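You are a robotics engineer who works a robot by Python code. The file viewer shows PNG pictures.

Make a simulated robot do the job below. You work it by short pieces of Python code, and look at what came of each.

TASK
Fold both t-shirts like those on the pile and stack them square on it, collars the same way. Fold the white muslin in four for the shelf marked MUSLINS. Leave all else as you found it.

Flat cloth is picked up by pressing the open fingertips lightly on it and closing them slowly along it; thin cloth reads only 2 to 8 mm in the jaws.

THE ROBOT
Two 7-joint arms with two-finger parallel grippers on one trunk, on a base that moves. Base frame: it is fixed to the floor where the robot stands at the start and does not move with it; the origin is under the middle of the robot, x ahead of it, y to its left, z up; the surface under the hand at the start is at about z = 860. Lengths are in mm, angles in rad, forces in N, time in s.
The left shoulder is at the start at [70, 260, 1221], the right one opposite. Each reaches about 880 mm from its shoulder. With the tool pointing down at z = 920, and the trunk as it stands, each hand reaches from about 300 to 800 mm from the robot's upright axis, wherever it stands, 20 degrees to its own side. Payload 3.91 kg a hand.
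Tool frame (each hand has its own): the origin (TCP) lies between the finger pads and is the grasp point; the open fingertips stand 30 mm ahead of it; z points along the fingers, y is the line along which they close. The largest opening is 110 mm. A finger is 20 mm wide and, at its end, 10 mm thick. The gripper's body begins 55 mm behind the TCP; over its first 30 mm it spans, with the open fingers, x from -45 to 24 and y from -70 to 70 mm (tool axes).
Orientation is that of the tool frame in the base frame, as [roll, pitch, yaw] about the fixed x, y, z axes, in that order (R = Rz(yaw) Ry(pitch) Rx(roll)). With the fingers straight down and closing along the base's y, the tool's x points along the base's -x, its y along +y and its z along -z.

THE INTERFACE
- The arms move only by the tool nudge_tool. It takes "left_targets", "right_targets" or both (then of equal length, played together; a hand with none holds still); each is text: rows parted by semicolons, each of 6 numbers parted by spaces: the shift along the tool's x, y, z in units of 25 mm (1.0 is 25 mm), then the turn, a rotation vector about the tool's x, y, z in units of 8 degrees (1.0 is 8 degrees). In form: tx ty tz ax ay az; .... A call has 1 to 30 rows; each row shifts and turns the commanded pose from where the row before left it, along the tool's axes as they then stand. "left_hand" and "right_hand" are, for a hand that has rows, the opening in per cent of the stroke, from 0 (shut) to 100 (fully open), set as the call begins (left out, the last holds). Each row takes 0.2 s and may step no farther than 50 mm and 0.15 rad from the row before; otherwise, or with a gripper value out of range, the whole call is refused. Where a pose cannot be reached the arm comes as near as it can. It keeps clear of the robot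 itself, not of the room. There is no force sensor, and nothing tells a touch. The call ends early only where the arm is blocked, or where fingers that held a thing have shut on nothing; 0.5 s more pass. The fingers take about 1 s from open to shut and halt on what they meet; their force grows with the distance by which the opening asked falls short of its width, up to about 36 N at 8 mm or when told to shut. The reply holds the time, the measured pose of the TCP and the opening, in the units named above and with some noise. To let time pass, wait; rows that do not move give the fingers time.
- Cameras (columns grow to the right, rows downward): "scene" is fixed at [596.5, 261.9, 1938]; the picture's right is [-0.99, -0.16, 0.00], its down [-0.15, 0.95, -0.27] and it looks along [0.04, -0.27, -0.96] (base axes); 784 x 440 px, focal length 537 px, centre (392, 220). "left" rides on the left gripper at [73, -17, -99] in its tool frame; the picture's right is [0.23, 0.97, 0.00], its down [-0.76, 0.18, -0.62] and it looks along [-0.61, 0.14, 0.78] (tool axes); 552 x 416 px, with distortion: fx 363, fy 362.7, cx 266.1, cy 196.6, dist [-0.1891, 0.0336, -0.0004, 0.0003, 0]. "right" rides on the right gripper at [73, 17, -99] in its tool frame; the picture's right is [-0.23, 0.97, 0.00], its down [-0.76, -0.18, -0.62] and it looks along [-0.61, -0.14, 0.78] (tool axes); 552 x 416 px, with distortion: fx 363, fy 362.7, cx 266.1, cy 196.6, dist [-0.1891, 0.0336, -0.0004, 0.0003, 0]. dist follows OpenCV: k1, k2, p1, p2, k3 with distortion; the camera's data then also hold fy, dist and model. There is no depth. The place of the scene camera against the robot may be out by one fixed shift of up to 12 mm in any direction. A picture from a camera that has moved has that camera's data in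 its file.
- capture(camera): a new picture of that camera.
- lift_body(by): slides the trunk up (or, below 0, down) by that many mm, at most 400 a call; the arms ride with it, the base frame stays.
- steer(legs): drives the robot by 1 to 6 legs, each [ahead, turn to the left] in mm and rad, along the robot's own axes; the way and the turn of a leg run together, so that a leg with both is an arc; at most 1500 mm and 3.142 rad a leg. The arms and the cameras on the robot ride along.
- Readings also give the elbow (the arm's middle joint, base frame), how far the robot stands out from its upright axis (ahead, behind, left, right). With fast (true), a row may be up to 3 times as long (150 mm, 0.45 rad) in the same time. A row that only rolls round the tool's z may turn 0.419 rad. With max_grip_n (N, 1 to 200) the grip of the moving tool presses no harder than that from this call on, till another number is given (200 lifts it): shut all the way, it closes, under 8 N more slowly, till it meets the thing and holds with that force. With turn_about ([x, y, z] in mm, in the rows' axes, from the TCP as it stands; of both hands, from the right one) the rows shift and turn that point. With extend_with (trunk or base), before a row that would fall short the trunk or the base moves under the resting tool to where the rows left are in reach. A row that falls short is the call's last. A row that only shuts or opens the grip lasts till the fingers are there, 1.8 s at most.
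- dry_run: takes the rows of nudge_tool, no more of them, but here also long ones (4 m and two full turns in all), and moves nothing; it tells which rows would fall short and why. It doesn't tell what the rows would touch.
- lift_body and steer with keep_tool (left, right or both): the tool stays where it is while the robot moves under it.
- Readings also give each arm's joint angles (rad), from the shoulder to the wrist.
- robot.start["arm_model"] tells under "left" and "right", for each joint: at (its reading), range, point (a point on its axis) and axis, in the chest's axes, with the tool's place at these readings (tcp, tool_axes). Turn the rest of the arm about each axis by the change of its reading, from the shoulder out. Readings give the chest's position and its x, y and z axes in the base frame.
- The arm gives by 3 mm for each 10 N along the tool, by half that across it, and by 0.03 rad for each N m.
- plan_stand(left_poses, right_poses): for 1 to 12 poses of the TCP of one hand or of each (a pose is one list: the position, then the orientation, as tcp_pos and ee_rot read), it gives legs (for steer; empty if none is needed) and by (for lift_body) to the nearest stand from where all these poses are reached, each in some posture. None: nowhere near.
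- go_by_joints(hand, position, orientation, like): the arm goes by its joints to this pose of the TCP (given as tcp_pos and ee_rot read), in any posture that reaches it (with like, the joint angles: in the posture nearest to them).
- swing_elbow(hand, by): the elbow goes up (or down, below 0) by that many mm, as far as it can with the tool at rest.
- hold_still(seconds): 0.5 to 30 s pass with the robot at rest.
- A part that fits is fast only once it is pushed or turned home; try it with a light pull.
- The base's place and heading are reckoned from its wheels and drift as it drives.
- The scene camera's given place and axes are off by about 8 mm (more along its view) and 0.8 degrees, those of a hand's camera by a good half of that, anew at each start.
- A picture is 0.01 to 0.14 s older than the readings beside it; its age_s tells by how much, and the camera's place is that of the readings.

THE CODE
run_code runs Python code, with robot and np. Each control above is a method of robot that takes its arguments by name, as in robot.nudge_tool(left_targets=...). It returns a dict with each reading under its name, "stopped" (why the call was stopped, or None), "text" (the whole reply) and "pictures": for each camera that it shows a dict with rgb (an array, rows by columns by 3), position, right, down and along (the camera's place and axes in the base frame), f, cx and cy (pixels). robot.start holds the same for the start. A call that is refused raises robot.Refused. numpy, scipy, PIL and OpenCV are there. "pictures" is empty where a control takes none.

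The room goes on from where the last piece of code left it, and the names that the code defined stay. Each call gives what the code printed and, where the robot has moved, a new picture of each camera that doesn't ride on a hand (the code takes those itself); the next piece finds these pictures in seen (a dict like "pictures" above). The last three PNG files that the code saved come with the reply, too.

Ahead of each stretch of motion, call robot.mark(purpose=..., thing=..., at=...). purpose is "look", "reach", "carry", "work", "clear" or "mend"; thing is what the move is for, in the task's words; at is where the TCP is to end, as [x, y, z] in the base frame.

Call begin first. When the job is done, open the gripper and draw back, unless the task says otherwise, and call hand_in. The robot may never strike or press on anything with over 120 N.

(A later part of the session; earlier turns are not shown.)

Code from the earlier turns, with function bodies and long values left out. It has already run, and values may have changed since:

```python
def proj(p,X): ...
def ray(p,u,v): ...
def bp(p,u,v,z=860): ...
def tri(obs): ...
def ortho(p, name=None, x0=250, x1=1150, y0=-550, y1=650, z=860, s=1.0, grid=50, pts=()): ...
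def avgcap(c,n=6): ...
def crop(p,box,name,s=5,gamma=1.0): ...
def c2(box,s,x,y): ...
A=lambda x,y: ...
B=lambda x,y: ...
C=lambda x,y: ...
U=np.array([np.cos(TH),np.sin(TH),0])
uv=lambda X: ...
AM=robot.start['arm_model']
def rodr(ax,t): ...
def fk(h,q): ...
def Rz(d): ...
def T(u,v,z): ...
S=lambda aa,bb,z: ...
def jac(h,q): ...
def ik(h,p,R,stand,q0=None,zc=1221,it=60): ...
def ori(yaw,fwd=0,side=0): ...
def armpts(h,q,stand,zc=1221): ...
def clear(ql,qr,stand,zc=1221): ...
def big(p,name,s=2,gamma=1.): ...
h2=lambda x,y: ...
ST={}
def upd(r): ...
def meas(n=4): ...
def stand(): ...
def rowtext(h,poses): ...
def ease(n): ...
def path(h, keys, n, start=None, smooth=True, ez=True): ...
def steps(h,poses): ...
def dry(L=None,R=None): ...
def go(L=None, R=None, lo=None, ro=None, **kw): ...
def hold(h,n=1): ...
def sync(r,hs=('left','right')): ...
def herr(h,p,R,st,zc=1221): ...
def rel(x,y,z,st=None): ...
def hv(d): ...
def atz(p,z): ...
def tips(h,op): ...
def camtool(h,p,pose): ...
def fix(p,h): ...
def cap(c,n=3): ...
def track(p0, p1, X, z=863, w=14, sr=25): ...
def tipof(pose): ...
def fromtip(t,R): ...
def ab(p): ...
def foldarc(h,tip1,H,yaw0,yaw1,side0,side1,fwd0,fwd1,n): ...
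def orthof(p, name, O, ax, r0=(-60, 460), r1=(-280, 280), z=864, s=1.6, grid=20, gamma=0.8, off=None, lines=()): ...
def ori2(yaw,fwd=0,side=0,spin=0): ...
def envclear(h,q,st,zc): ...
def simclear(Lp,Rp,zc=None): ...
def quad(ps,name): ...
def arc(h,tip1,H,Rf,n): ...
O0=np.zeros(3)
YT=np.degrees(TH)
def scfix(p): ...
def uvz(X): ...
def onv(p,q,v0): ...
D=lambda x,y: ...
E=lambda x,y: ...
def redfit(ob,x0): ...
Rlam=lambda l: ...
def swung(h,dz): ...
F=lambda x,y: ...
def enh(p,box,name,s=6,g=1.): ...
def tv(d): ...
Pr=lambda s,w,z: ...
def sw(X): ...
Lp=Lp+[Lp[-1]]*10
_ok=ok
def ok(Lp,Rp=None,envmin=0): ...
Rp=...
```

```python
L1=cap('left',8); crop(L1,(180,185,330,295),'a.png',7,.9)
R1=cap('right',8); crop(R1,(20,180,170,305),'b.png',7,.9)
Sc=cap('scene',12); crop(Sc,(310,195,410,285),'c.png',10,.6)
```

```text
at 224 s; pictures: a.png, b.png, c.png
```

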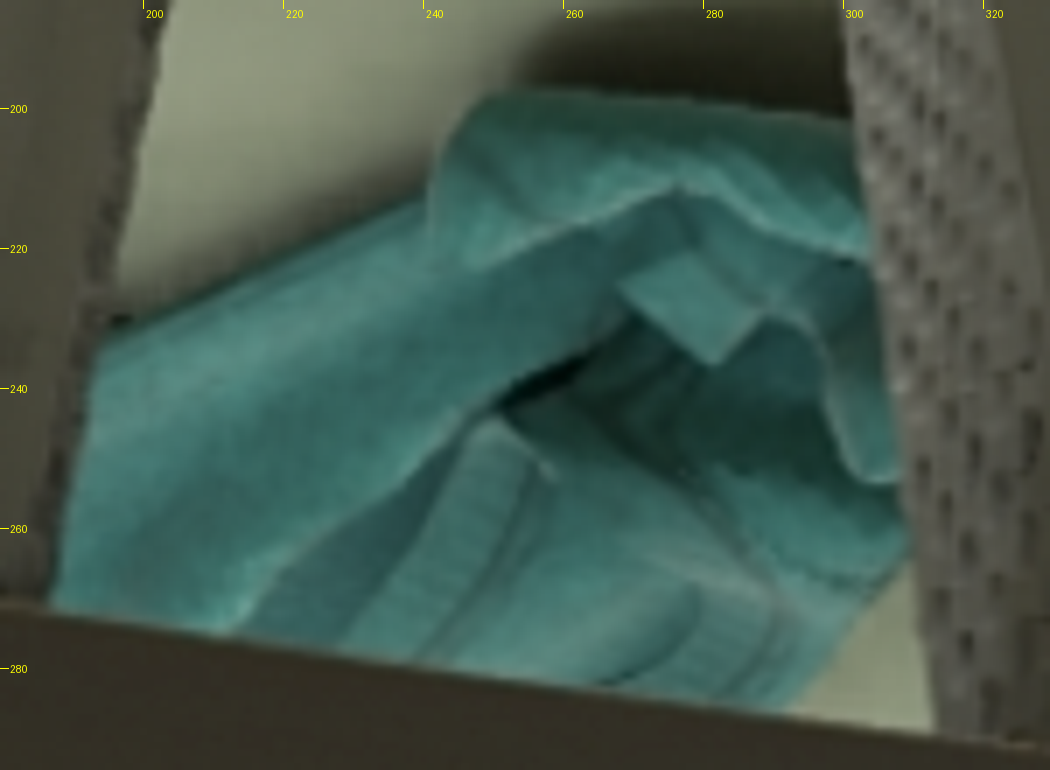

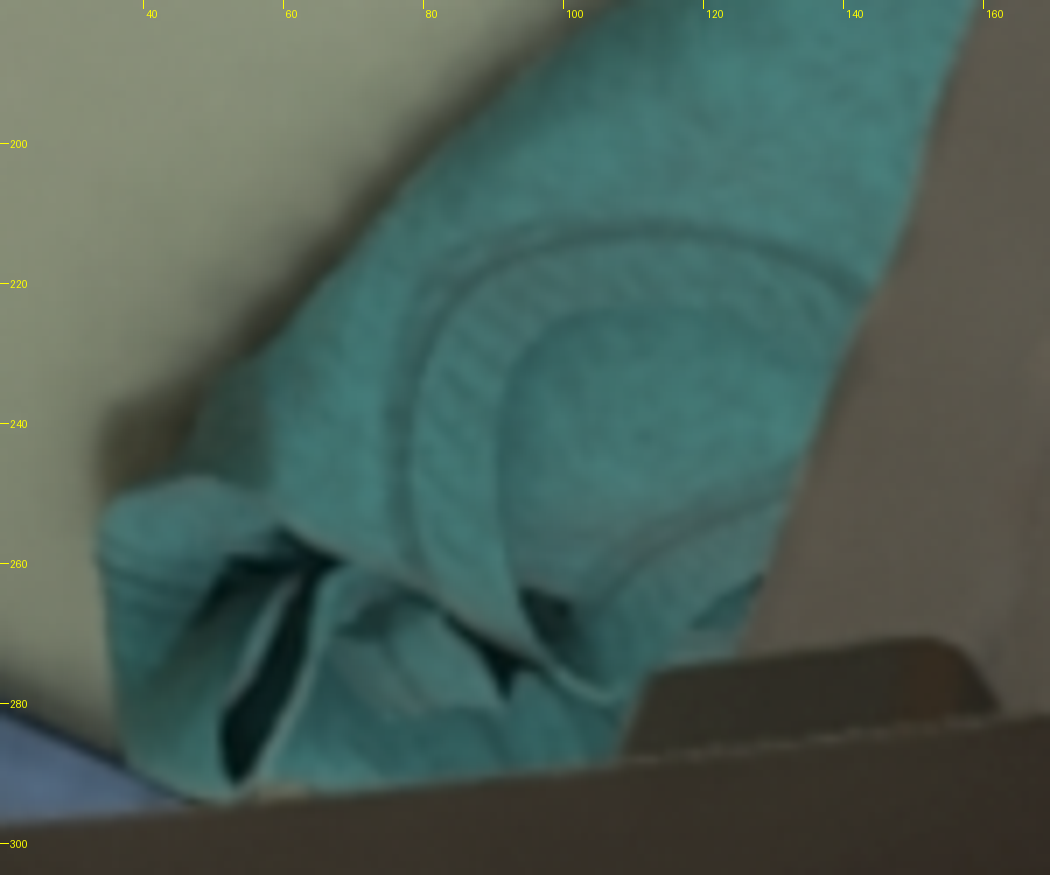

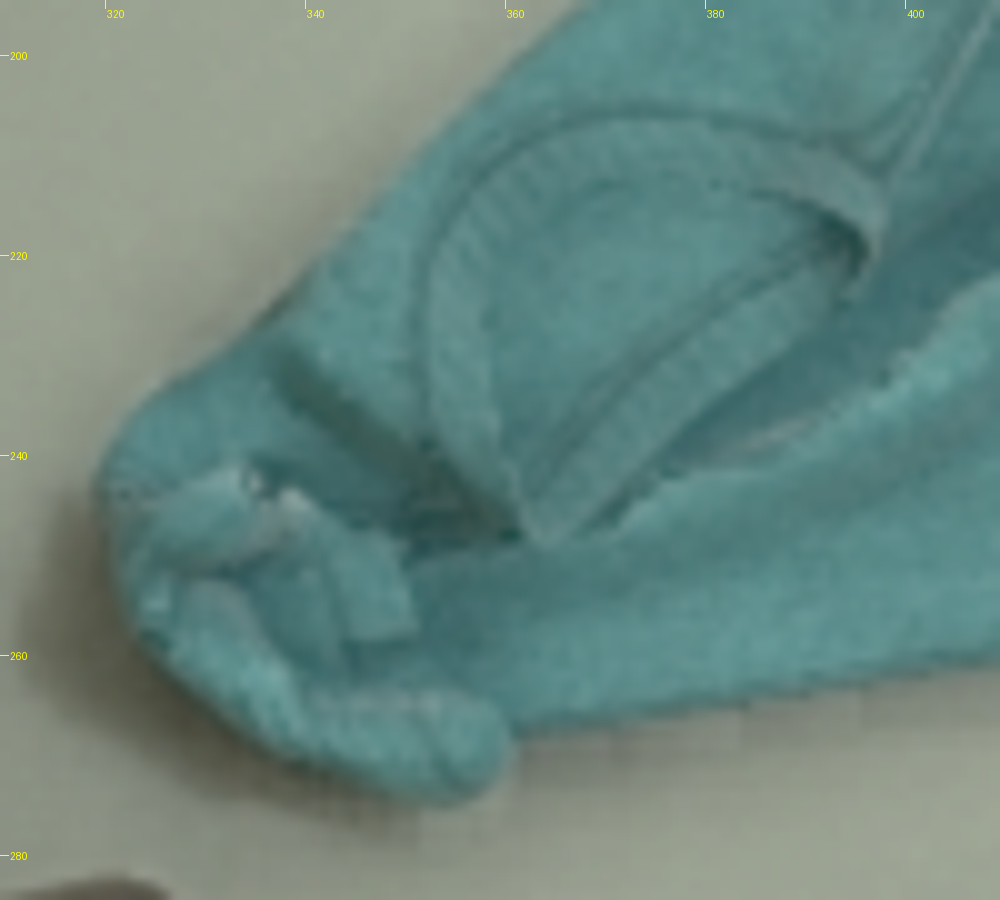

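```python
Sf=scfix(Sc)
def t3(*o_):
    X,res=tri(list(o_)); return uvz(X),res
print('neckL',t3((Sf,363,248.5),(R1,104,280),(L1,249,244.5)), t3((R1,104,280),(L1,249,244.5)))
print('flap a',t3((Sf,350.5,257),(L1,268,225.5)))
print('flap b',t3((Sf,349,248),(L1,281,236)))
print('flap c',t3((Sf,343.5,258),(L1,278,220.5)))
print('cuff low',t3((Sf,358,265),(L1,245,222)))
crop(Sc,(385,130,475,220),'c.png',11,.6)
crop(R1,(170,55,330,235),'b.png',6,.9)
```

```text
neckL (array([650., 216., 887.]), array([0.9, 5.8, 5.4])) (array([650., 217., 887.]), array([5.6, 5.6]))
flap a (array([665., 241., 881.]), array([0.9, 0.9]))
flap b (array([678., 225., 880.]), array([1.2, 1.2]))
flap c (array([675., 249., 882.]), array([1.8, 1.8]))
cuff low (array([642., 251., 888.]), array([2.2, 2.2]))
at 224 s; pictures: c.png, b.png
```

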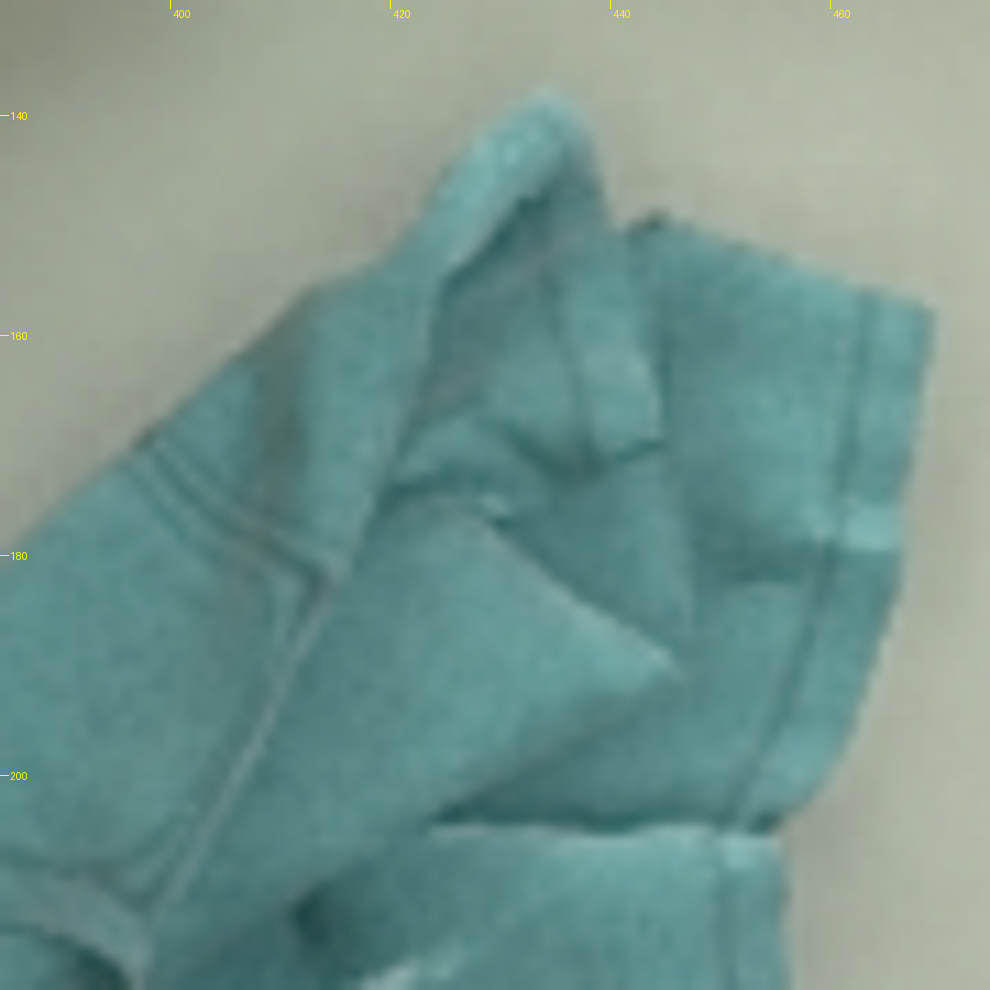

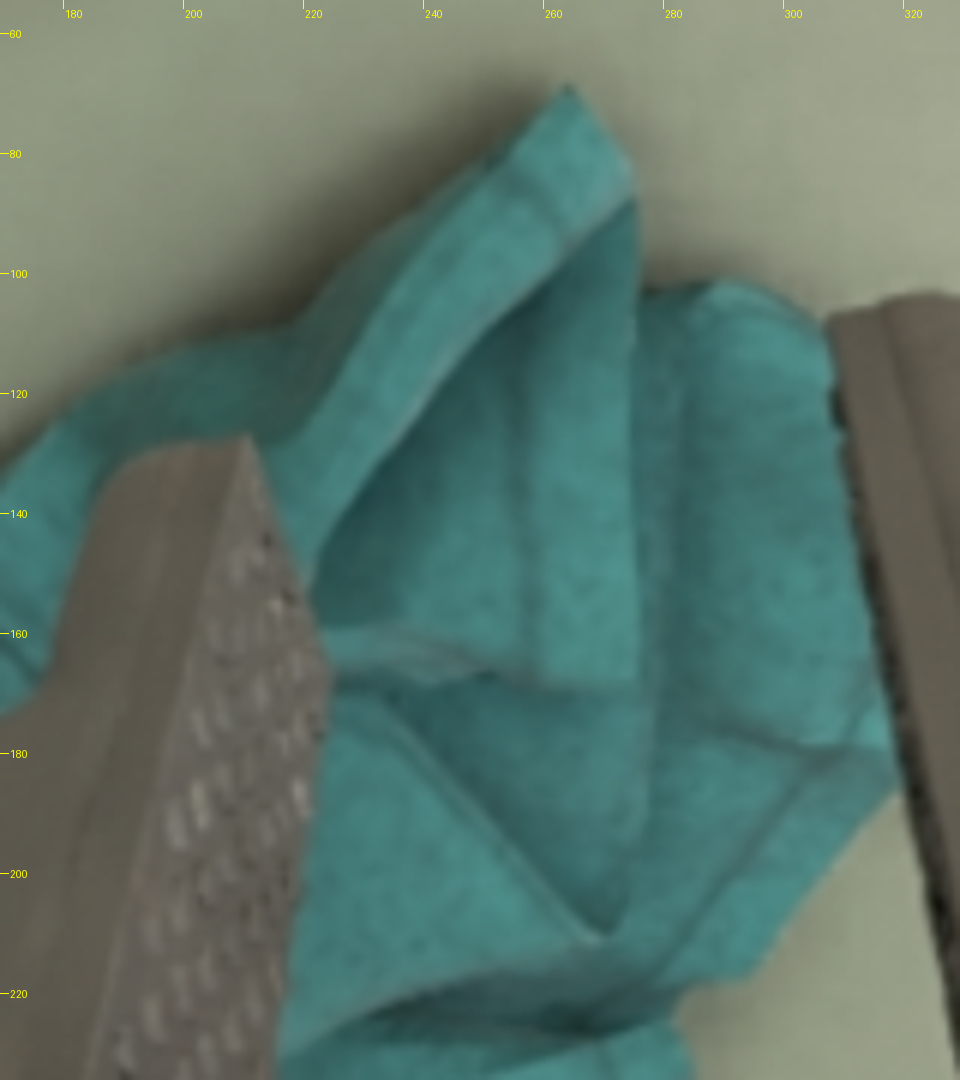

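```python
print('cuffR',t3((Sf,434.5,137.5),(R1,264,69)),t3((Sf,437,145),(R1,275,87)))
print('tri corner',t3((Sf,446,190.5),(R1,269,211)))
print('hemcorner',t3((Sf,444.5,169),(R1,276,169)))
Lp=path('left',[(*fromtip(T(680,330,1000),ori2(YT,0,0,125)),.55),(*fromtip(T(698,264,945),ori2(YT,0,0,165)),1)],14)
Rp=path('right',[(*fromtip(T(622,-40,985),ori2(YT,0,0,-70)),.55),(*fromtip(T(618,0,945),ori2(YT,0,0,-86)),1)],14)
if ok(Lp,Rp,envmin=10):
    robot.mark(purpose='reach',thing='teal t-shirt',at=list(Lp[-1][0]))
    r=go(Lp,Rp,lo=34,ro=30)
    L2=cap('left',5); R2=cap('right',5); big(L2,'a.png',2,.8); big(R2,'b.png',2,.8)
```

```text
cuffR (array([618., -74., 867.]), array([1.8, 1.8])) (array([605., -63., 861.]), array([0.8, 0.8]))
tri corner (array([548.,  33., 882.]), array([1.5, 1.5]))
hemcorner (array([568., -10., 882.]), array([0.7, 0.7]))
clear 149 at 13 ikerr 0 0 env {'l_low': (76, 13)} qend [ 1.75  0.2  -1.9   1.21 -1.36  0.27  2.23] [ 1.85  0.23 -1.96  1.74 -1.21  0.22  1.51]
L steps [16.37  0.14]
R steps [10.3   0.07]
every row is in reach
left at [742.4, 70.5, 973.9] err [-0.6  1.3 -1.1] [-0.  3.  5.] open 33.5 q [1.826, 0.18, -2.07, 1.257, -1.213, 0.379, 2.311] elb [506. 401.] 1301.0
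right at [596.1, -164.2, 974.7] err [ 0.3 -0.1 -0.3] [-3.  4.  4.] open 30.0 q [1.848, 0.23, -1.948, 1.726, -1.225, 0.222, 1.494] elb [ 553. -217.] 1311.0
at 227 s; pictures: scene, a.png, b.png
```

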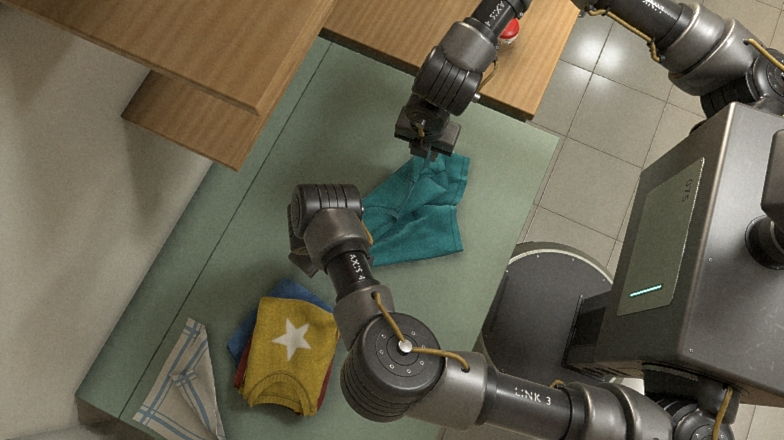

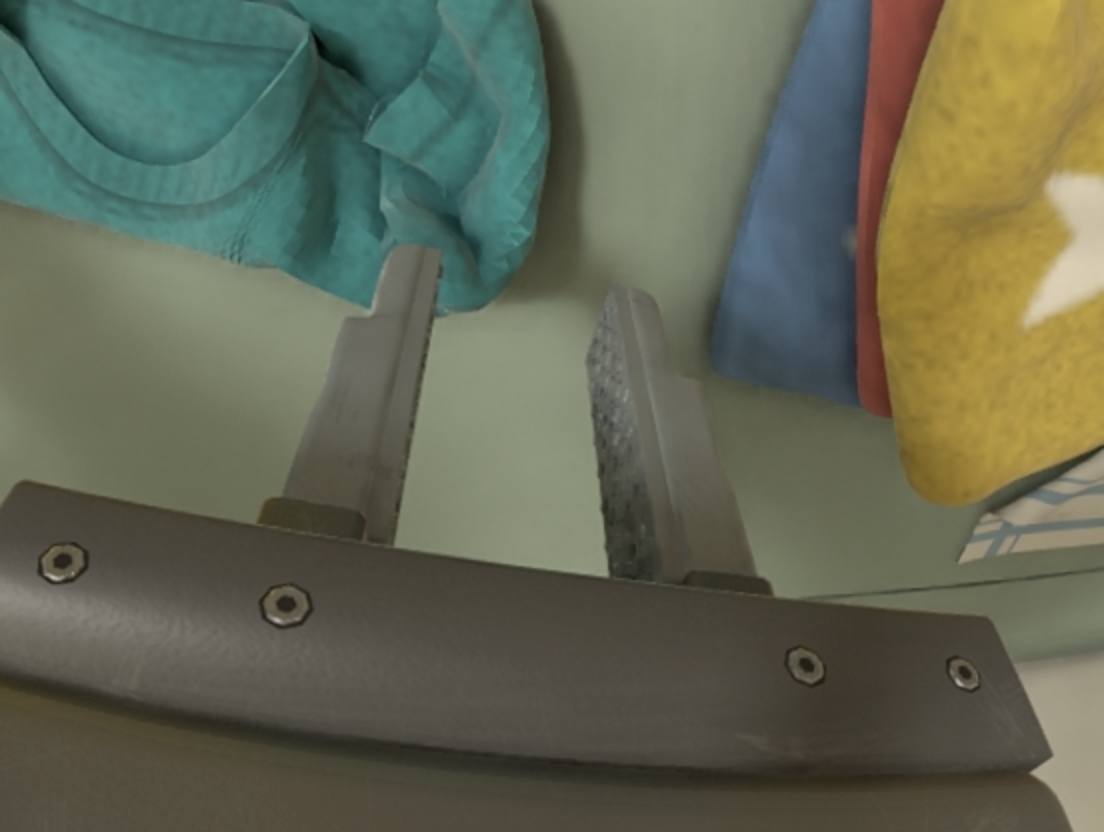

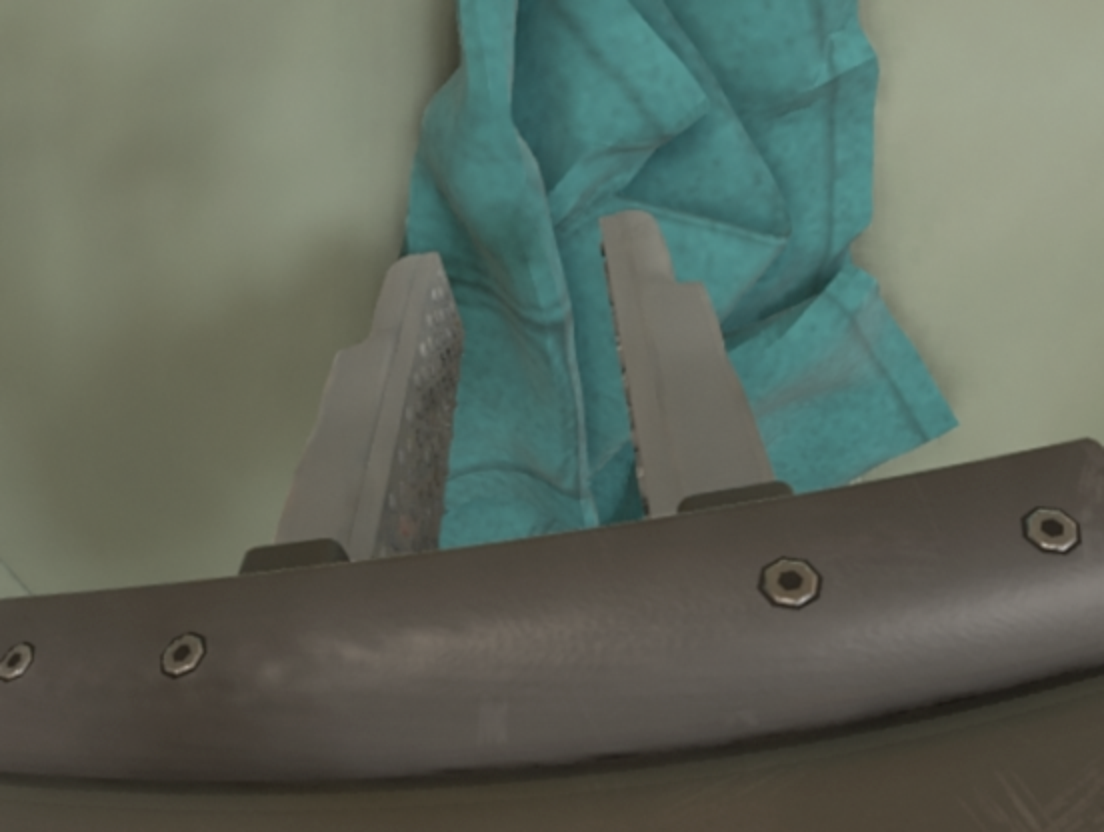

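```python
crop(L2,(110,0,290,170),'a.png',6,.9)
crop(R2,(190,0,370,270),'b.png',4,.9)
print('neckL',t3((Sf,363,248.5),(L2,*h2(310,22)),(L1,249,244.5)))
print('flap b',t3((Sf,349,248),(L2,*h2(365,140)),(L1,281,236)))
print('shoulderR',t3((Sf,414.5,181.5),(R2,*h2(570,320))))
print('neckR',t3((Sf,398,212),(R2,*h2(590,500))))
print('tri corner',t3((Sf,446,190.5),(R1,269,211),(R2,*h2(786,238))))
print('cuff low',t3((Sf,444.5,169),(R1,276,169),(R2,*h2(708,112))))
print('ridge kink',t3((Sf,424.5,155),(R2,*h2(512,120))))
print('armpit',t3((Sf,427,175),(R1,231,171),(R2,*h2(615,198))))
```

```text
neckL (array([647., 215., 886.]), array([2.9, 1.3, 2.4]))
flap b (array([678., 224., 880.]), array([2.3, 2.5, 0.7]))
shoulderR (array([613.,  44., 892.]), array([0.4, 0.4]))
neckR (array([616., 119., 894.]), array([0.3, 0.3]))
tri corner (array([548.,  33., 882.]), array([1.4, 1.6, 0.3]))
cuff low (array([569.,  -9., 883.]), array([1.3, 0.6, 1.4]))
ridge kink (array([618., -17., 894.]), array([1.3, 1.3]))
armpit (array([597.,  15., 876.]), array([0.9, 1.8, 1. ]))
at 227 s; pictures: a.png, b.png
```

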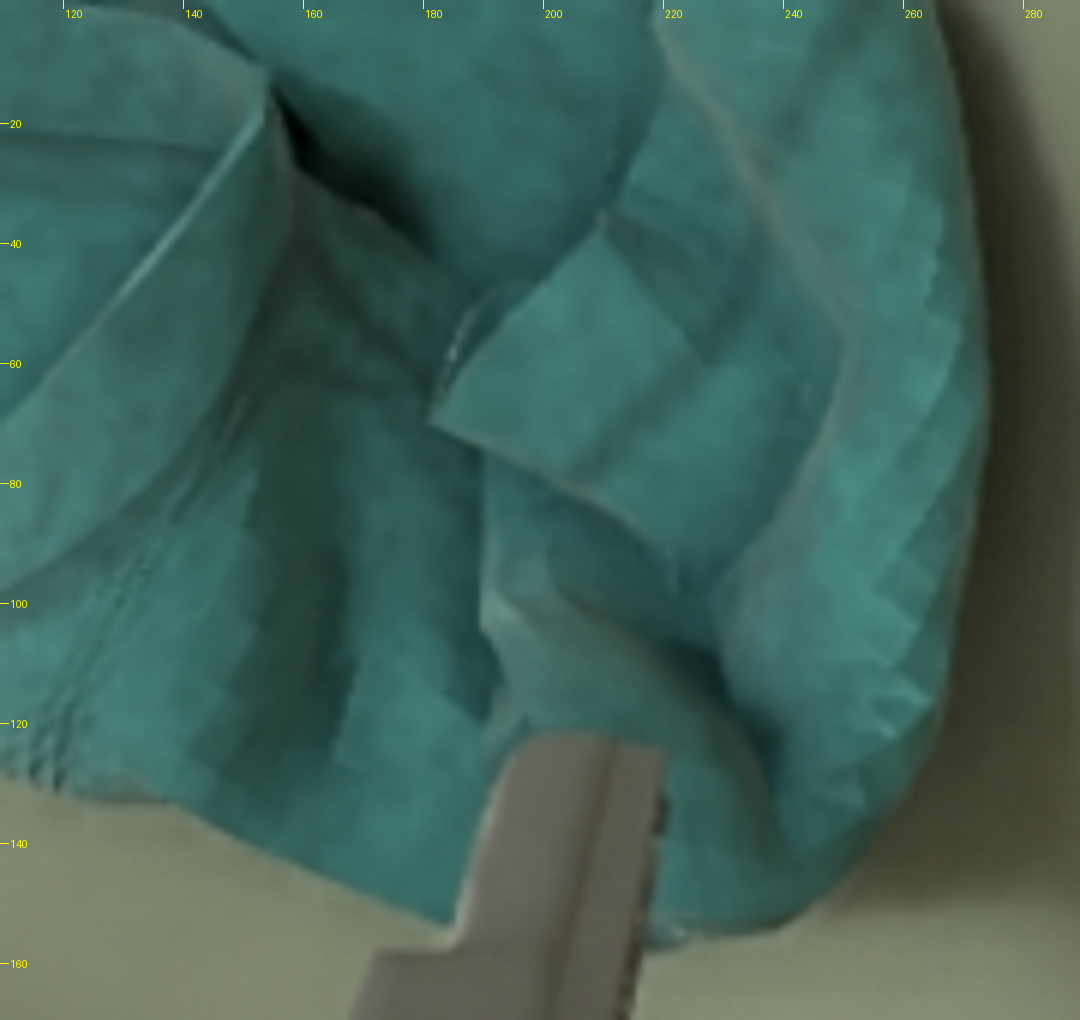

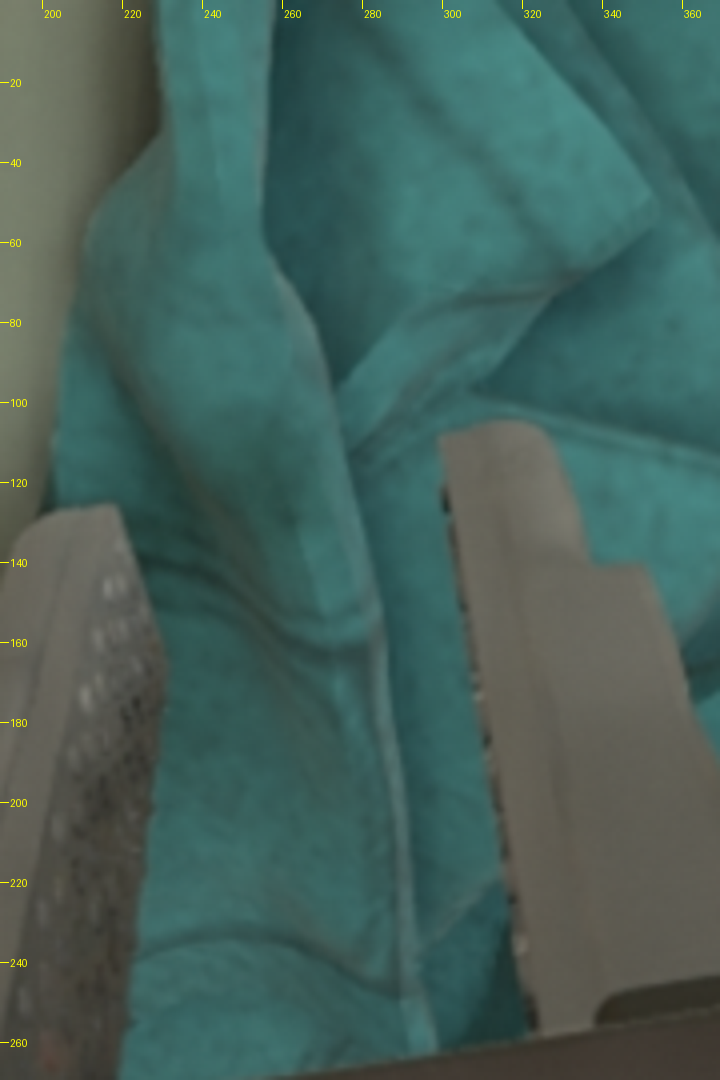

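```python
RgL=ori2(YT+90,8,0,88); RgR=ori2(YT,0,0,-89)
Lp=path('left',[(*fromtip(T(680,234,915),RgL),.55),(*fromtip(T(679,233,875),RgL),1)],8)
Rp=path('right',[(*fromtip(T(621,48,915),RgR),.55),(*fromtip(T(622,50,881),RgR),1)],8)
if ok(Lp,Rp,envmin=10):
    robot.mark(purpose='reach',thing='teal t-shirt',at=list(Lp[-1][0]))
    r=go(Lp,Rp,lo=25,ro=30)
    L3=cap('left',4); R3=cap('right',4); big(L3,'a.png',2,.8); big(R3,'b.png',2,.8)
```

```text
clear 40 at 6 ikerr 0 0 env {'l_low': (79, 0)} qend [ 1.7   0.04 -2.09  1.22 -1.25  0.23  2.63] [ 1.72  0.08 -1.99  1.56 -1.17  0.15  1.55]
L steps [13.8   0.08]
R steps [15.99  0.01]
every row is in reach
left at [714.9, 41.6, 904.2] err [-0.5  1.3 -0.5] [-4. -4.  2.] open 24.5 q [1.689, 0.049, -2.068, 1.223, -1.265, 0.209, 2.628] elb [520. 352.] 1251.0
right at [613.1, -117.3, 911.0] err [ 0.2 -0.3  0. ] [3. 1. 3.] open 30.0 q [1.717, 0.091, -1.99, 1.559, -1.162, 0.152, 1.532] elb [ 563. -163.] 1264.0
at 229 s; pictures: scene, a.png, b.png
```

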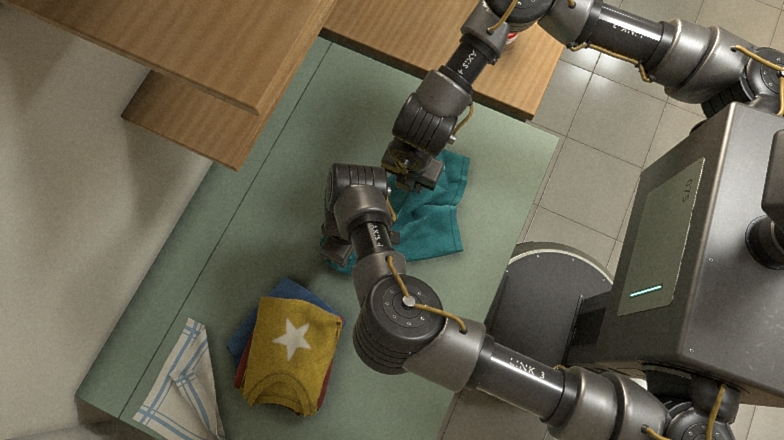

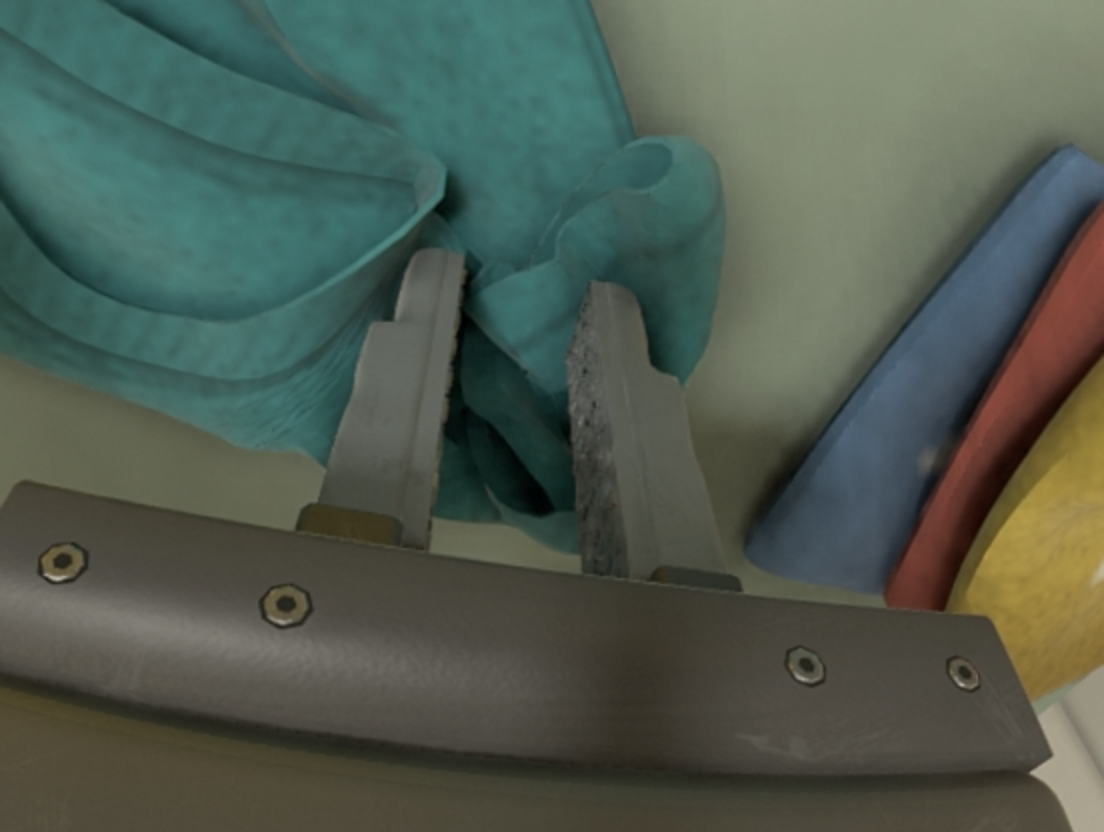

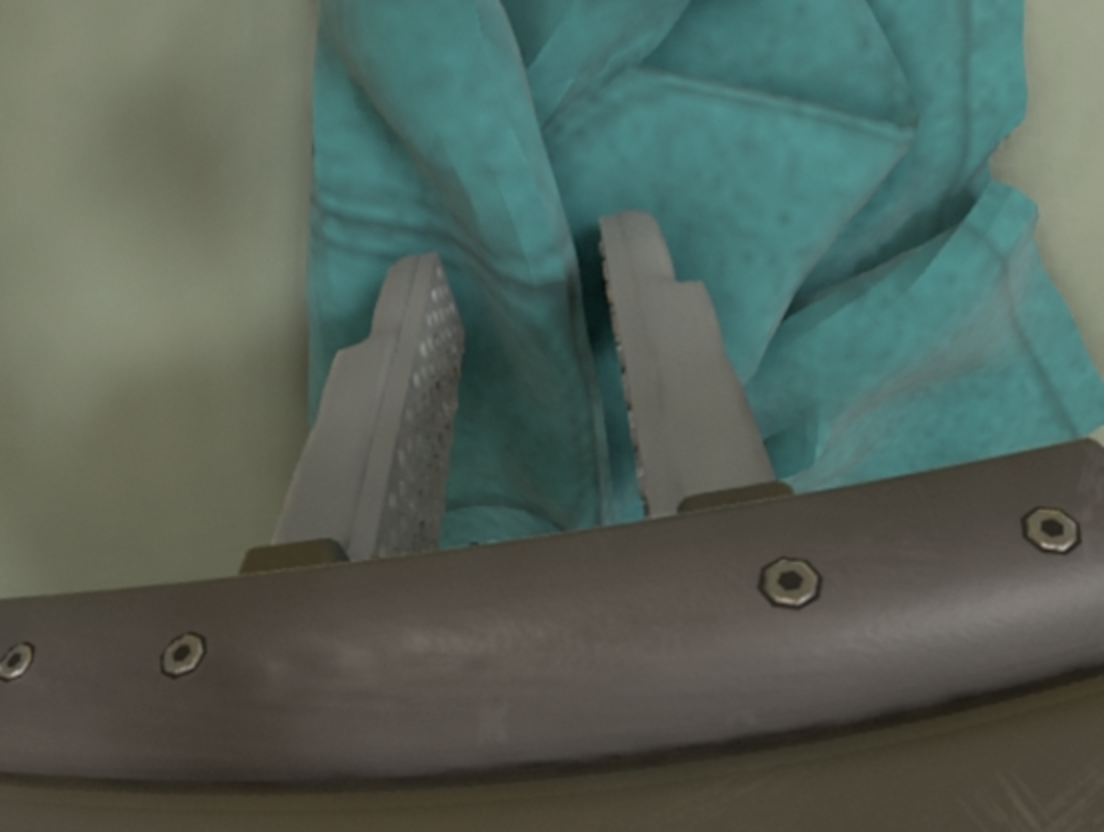

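```python
Lp=[fromtip(T(679,233,874),RgL)]; Rp=[fromtip(T(622,50,878),RgR)]
r=go(Lp,Rp,lo=0,ro=0,max_grip_n=7)
L3=cap('left',4); R3=cap('right',4); quad([L3,R3],'a.png')
```

```text
left at [714.8, 41.4, 903.2] err [-0.6  1.1 -0.5] [ 3. -2.  3.] open 3.6 q [1.688, 0.04, -2.072, 1.21, -1.271, 0.213, 2.623] elb [520. 349.] 1250.0
right at [612.9, -117.5, 908.0] err [-0.  -0.5  0. ] [-0. -0.  3.] open 15.7 q [1.712, 0.087, -1.993, 1.553, -1.162, 0.148, 1.532] elb [ 562. -163.] 1261.0
at 231 s; pictures: scene, a.png
```

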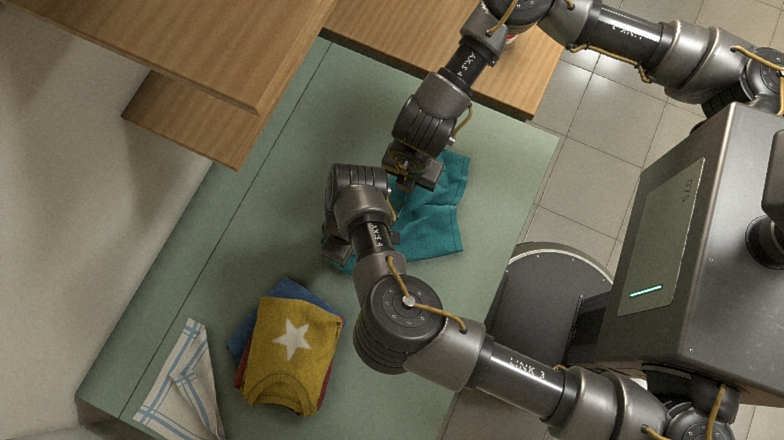

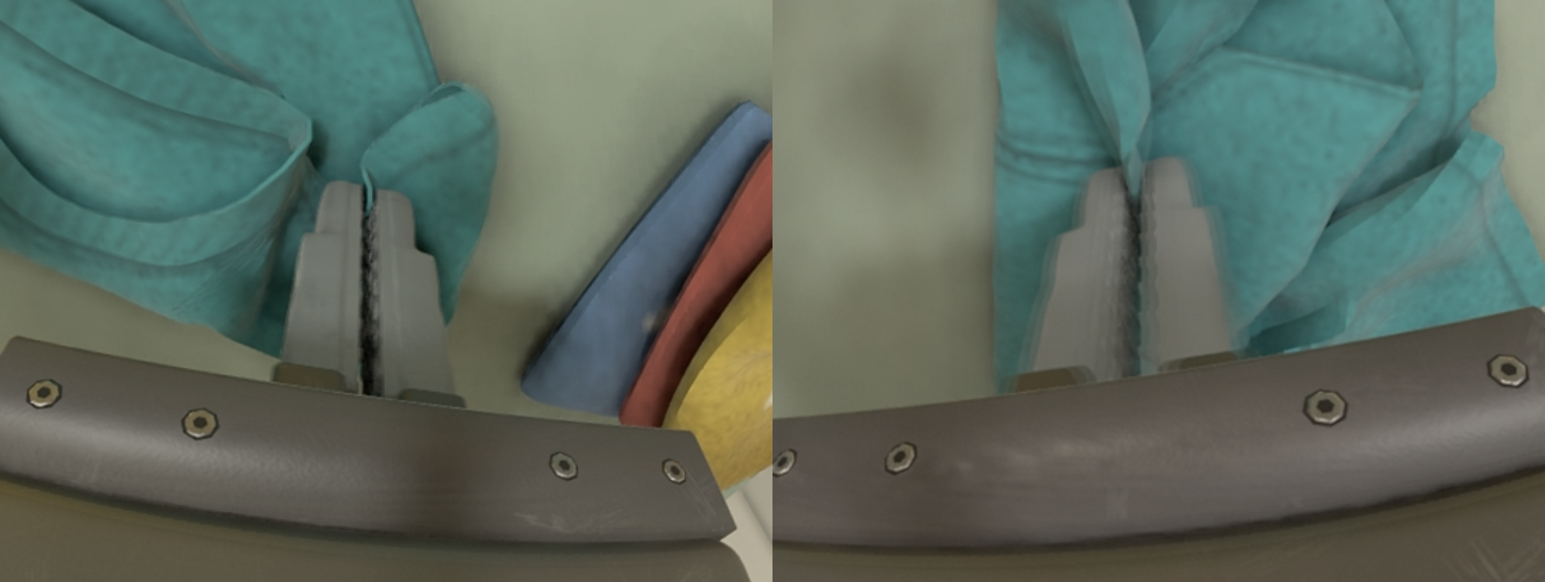

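```python
Lp=path('left',[(*fromtip(T(668,244,950),ori2(YT+90,3,0,62)),.35),(*fromtip(T(585,268,1075),ori2(YT,0,0,90)),1)],14)
Rp=path('right',[(*fromtip(T(618,30,955),ori2(YT,0,0,-89)),.35),(*fromtip(T(570,-32,1100),ori2(YT,0,0,-88)),1)],14)
if ok(Lp,Rp,envmin=10):
    robot.mark(purpose='work',thing='teal t-shirt',at=list(Lp[-1][0]))
    r=go(Lp,Rp,lo=0,ro=0,max_grip_n=20)
    L3=cap('left',4); R3=cap('right',4); quad([L3,R3],'a.png')
    Sc=cap('scene',6); crop(Sc,(300,60,560,320),'c.png',4,.6)
```

```text
clear 45 at 0 ikerr 0 0 env {} qend [ 2.19  0.35 -2.03  1.84 -1.2   0.5   1.36] [ 2.14  0.35 -1.77  1.94 -1.38  0.5   1.64]
L steps [20.65  0.15]
R steps [22.2  0. ]
every row is in reach
STEP too big left [20.65  0.15] 14
at 232 s; pictures: scene
```

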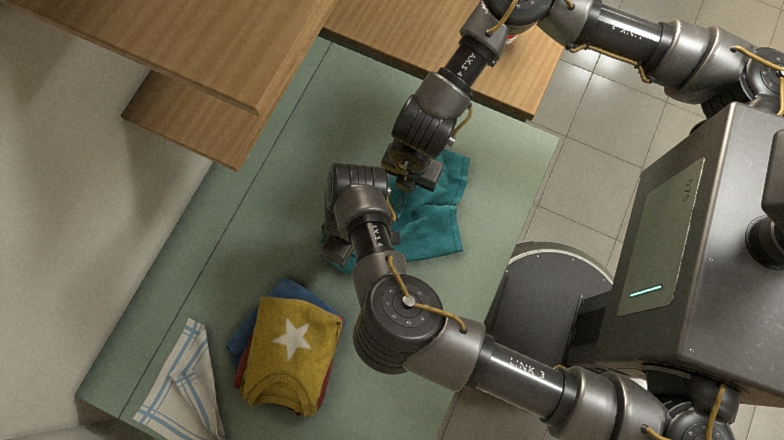

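```python
Lp=path('left',[(*fromtip(T(668,244,950),ori2(YT+90,3,0,62)),.35),(*fromtip(T(585,268,1075),ori2(YT,0,0,90)),1)],15)
Rp=path('right',[(*fromtip(T(618,30,955),ori2(YT,0,0,-89)),.35),(*fromtip(T(570,-32,1100),ori2(YT,0,0,-88)),1)],15)
if ok(Lp,Rp,envmin=10):
    robot.mark(purpose='work',thing='teal t-shirt',at=list(Lp[-1][0]))
    r=go(Lp,Rp,lo=0,ro=0,max_grip_n=20)
    L3=cap('left',4); R3=cap('right',4); quad([L3,R3],'a.png')
    Sc=cap('scene',6); crop(Sc,(300,60,560,320),'c.png',4,.6)
```

```text
clear 45 at 0 ikerr 0 0 env {} qend [ 2.19  0.35 -2.03  1.84 -1.2   0.5   1.36] [ 2.14  0.35 -1.77  1.94 -1.38  0.5   1.64]
L steps [19.28  0.14]
R steps [20.79  0.  ]
every row is in reach
left at [633.9, 103.8, 1104.9] err [-1.3  0.8 -0.1] [ 4. -3. -0.] open 2.6 q [2.204, 0.346, -2.044, 1.845, -1.185, 0.501, 1.37] elb [436. 456.] 1425.0
right at [540.8, -182.8, 1130.6] err [-0.2 -0.6  0.6] [ 4. -0.  2.] open 2.5 q [2.232, 0.339, -1.915, 1.951, -1.232, 0.536, 1.646] elb [ 489. -262.] 1437.0
at 237 s; pictures: scene, a.png, c.png
```

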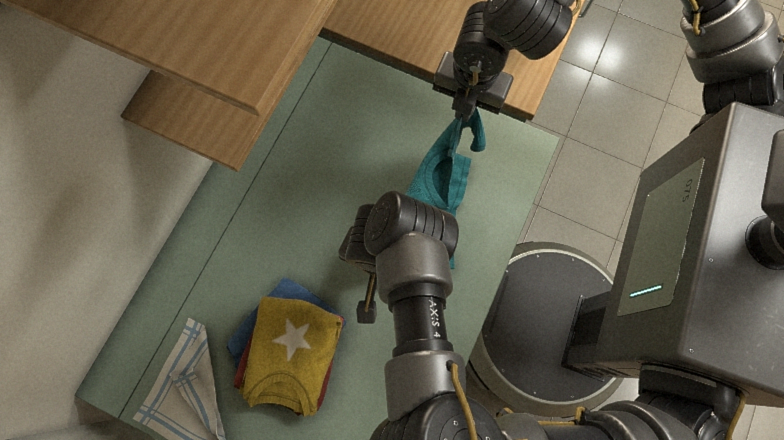

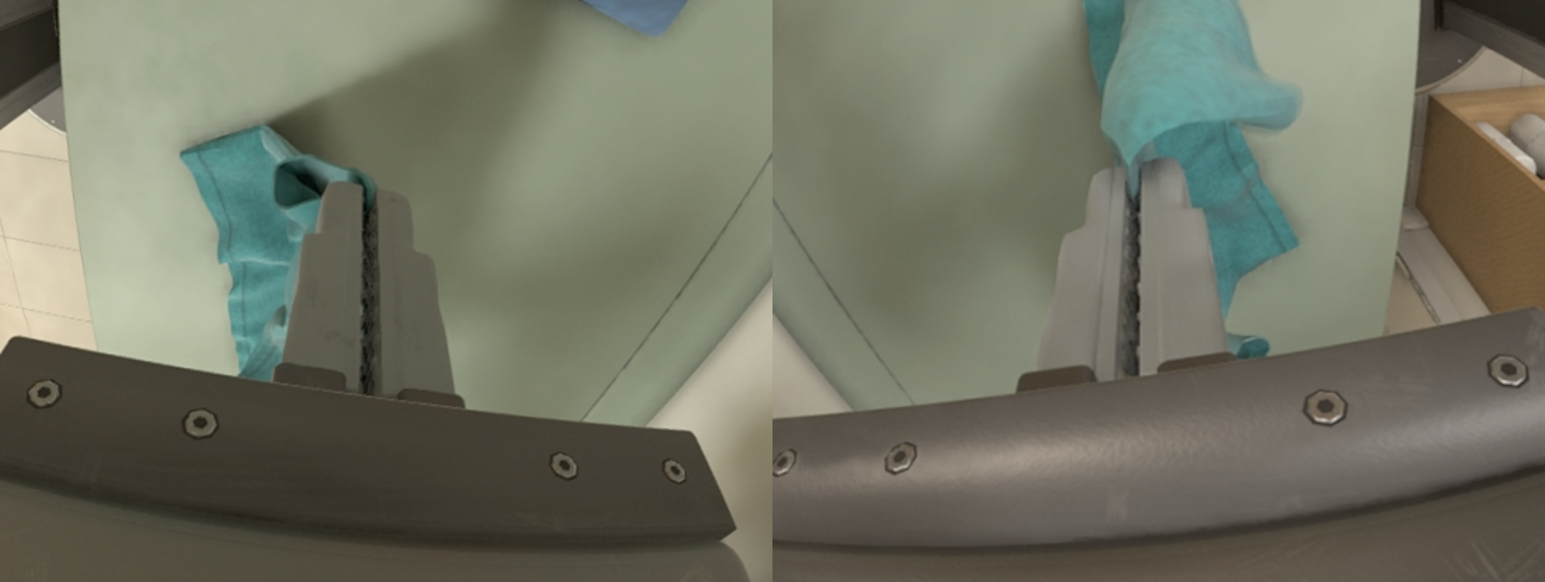

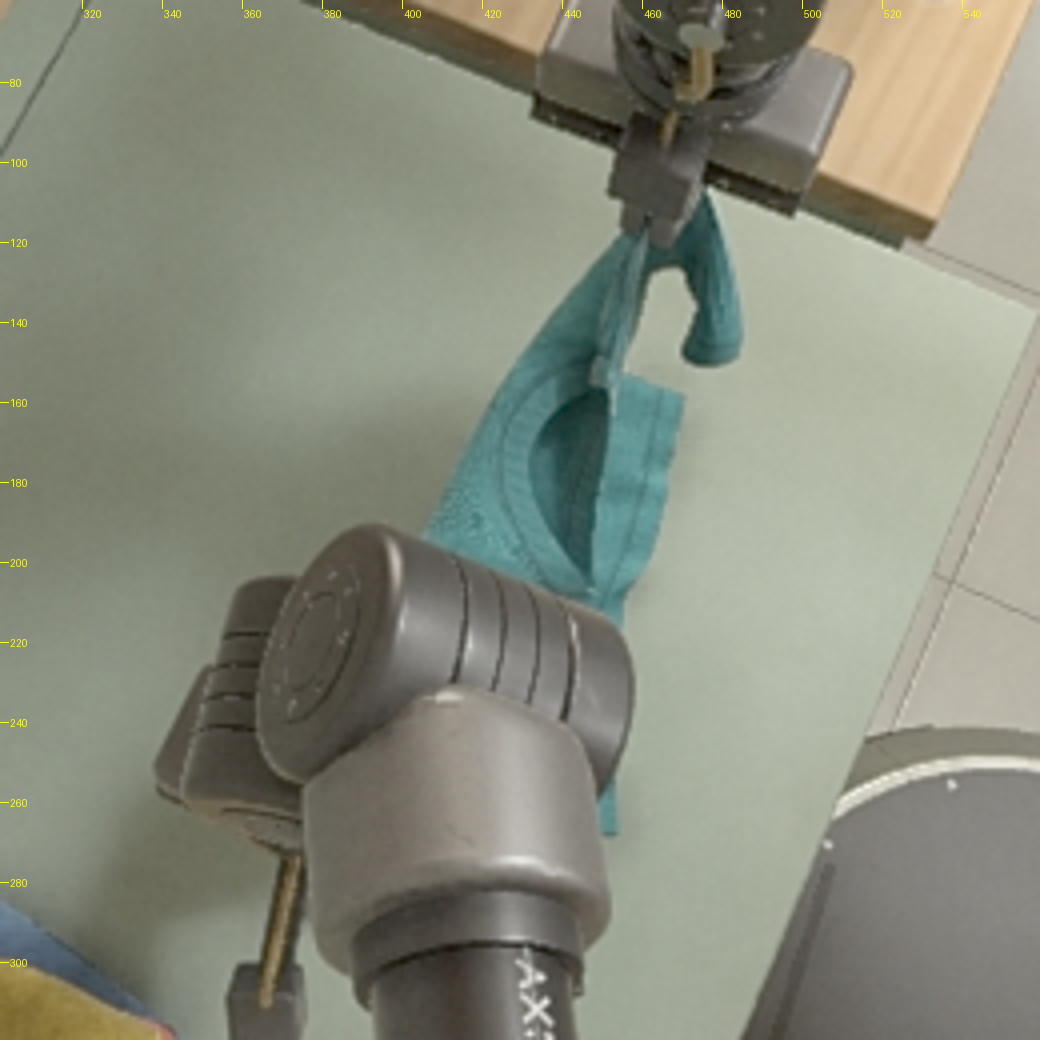

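```python
L3=cap('left',8); crop(L3,(115,70,295,280),'a.png',5,.9)
R3=cap('right',8); crop(R3,(200,0,400,270),'b.png',4,.9)
st=stand()
for u_,zl,zr in [(470,1200,1240),(420,1200,1240),(380,1200,1240),(350,1200,1240),(350,1120,1160),(380,1120,1160)]:
    out=[]
    for fw in (30,15,0,-15,-30):
        ql,el=ik('left',*fromtip(T(u_,285,zl),ori2(YT,fw,0,90)),st,ST['left_joint angles'],it=150)
        qr,er_=ik('right',*fromtip(T(u_,-55,zr),ori2(YT,fw,0,-90)),st,ST['right_joint angles'],it=150)
        out.append((fw,round(el),round(er_)))
    print(u_,zl,out)
print(AM['left']['range'])
```

```text
470 1200 [(30, 10, 0), (15, 0, 0), (0, 0, 0), (-15, 0, 0), (-30, 0, 0)]
420 1200 [(30, 42, 12), (15, 0, 0), (0, 0, 0), (-15, 0, 0), (-30, 0, 0)]
380 1200 [(30, 66, 25), (15, 21, 0), (0, 0, 0), (-15, 0, 0), (-30, 0, 0)]
350 1200 [(30, 82, 33), (15, 39, 1), (0, 0, 0), (-15, 0, 0), (-30, 0, 0)]
350 1120 [(30, 129, 82), (15, 83, 51), (0, 39, 19), (-15, 0, 0), (-30, 0, 0)]
380 1120 [(30, 108, 73), (15, 61, 38), (0, 16, 2), (-15, 0, 0), (-30, 0, 0)]
[[-1.15192, 2.96706], [-0.40143, 2.56563], [-2.56563, 2.56563], [0.03491, 2.51327], [-1.46608, 1.46608], [-2.00713, 2.00713], [-3.00197, 3.00197]]
at 237 s; pictures: a.png, b.png
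```

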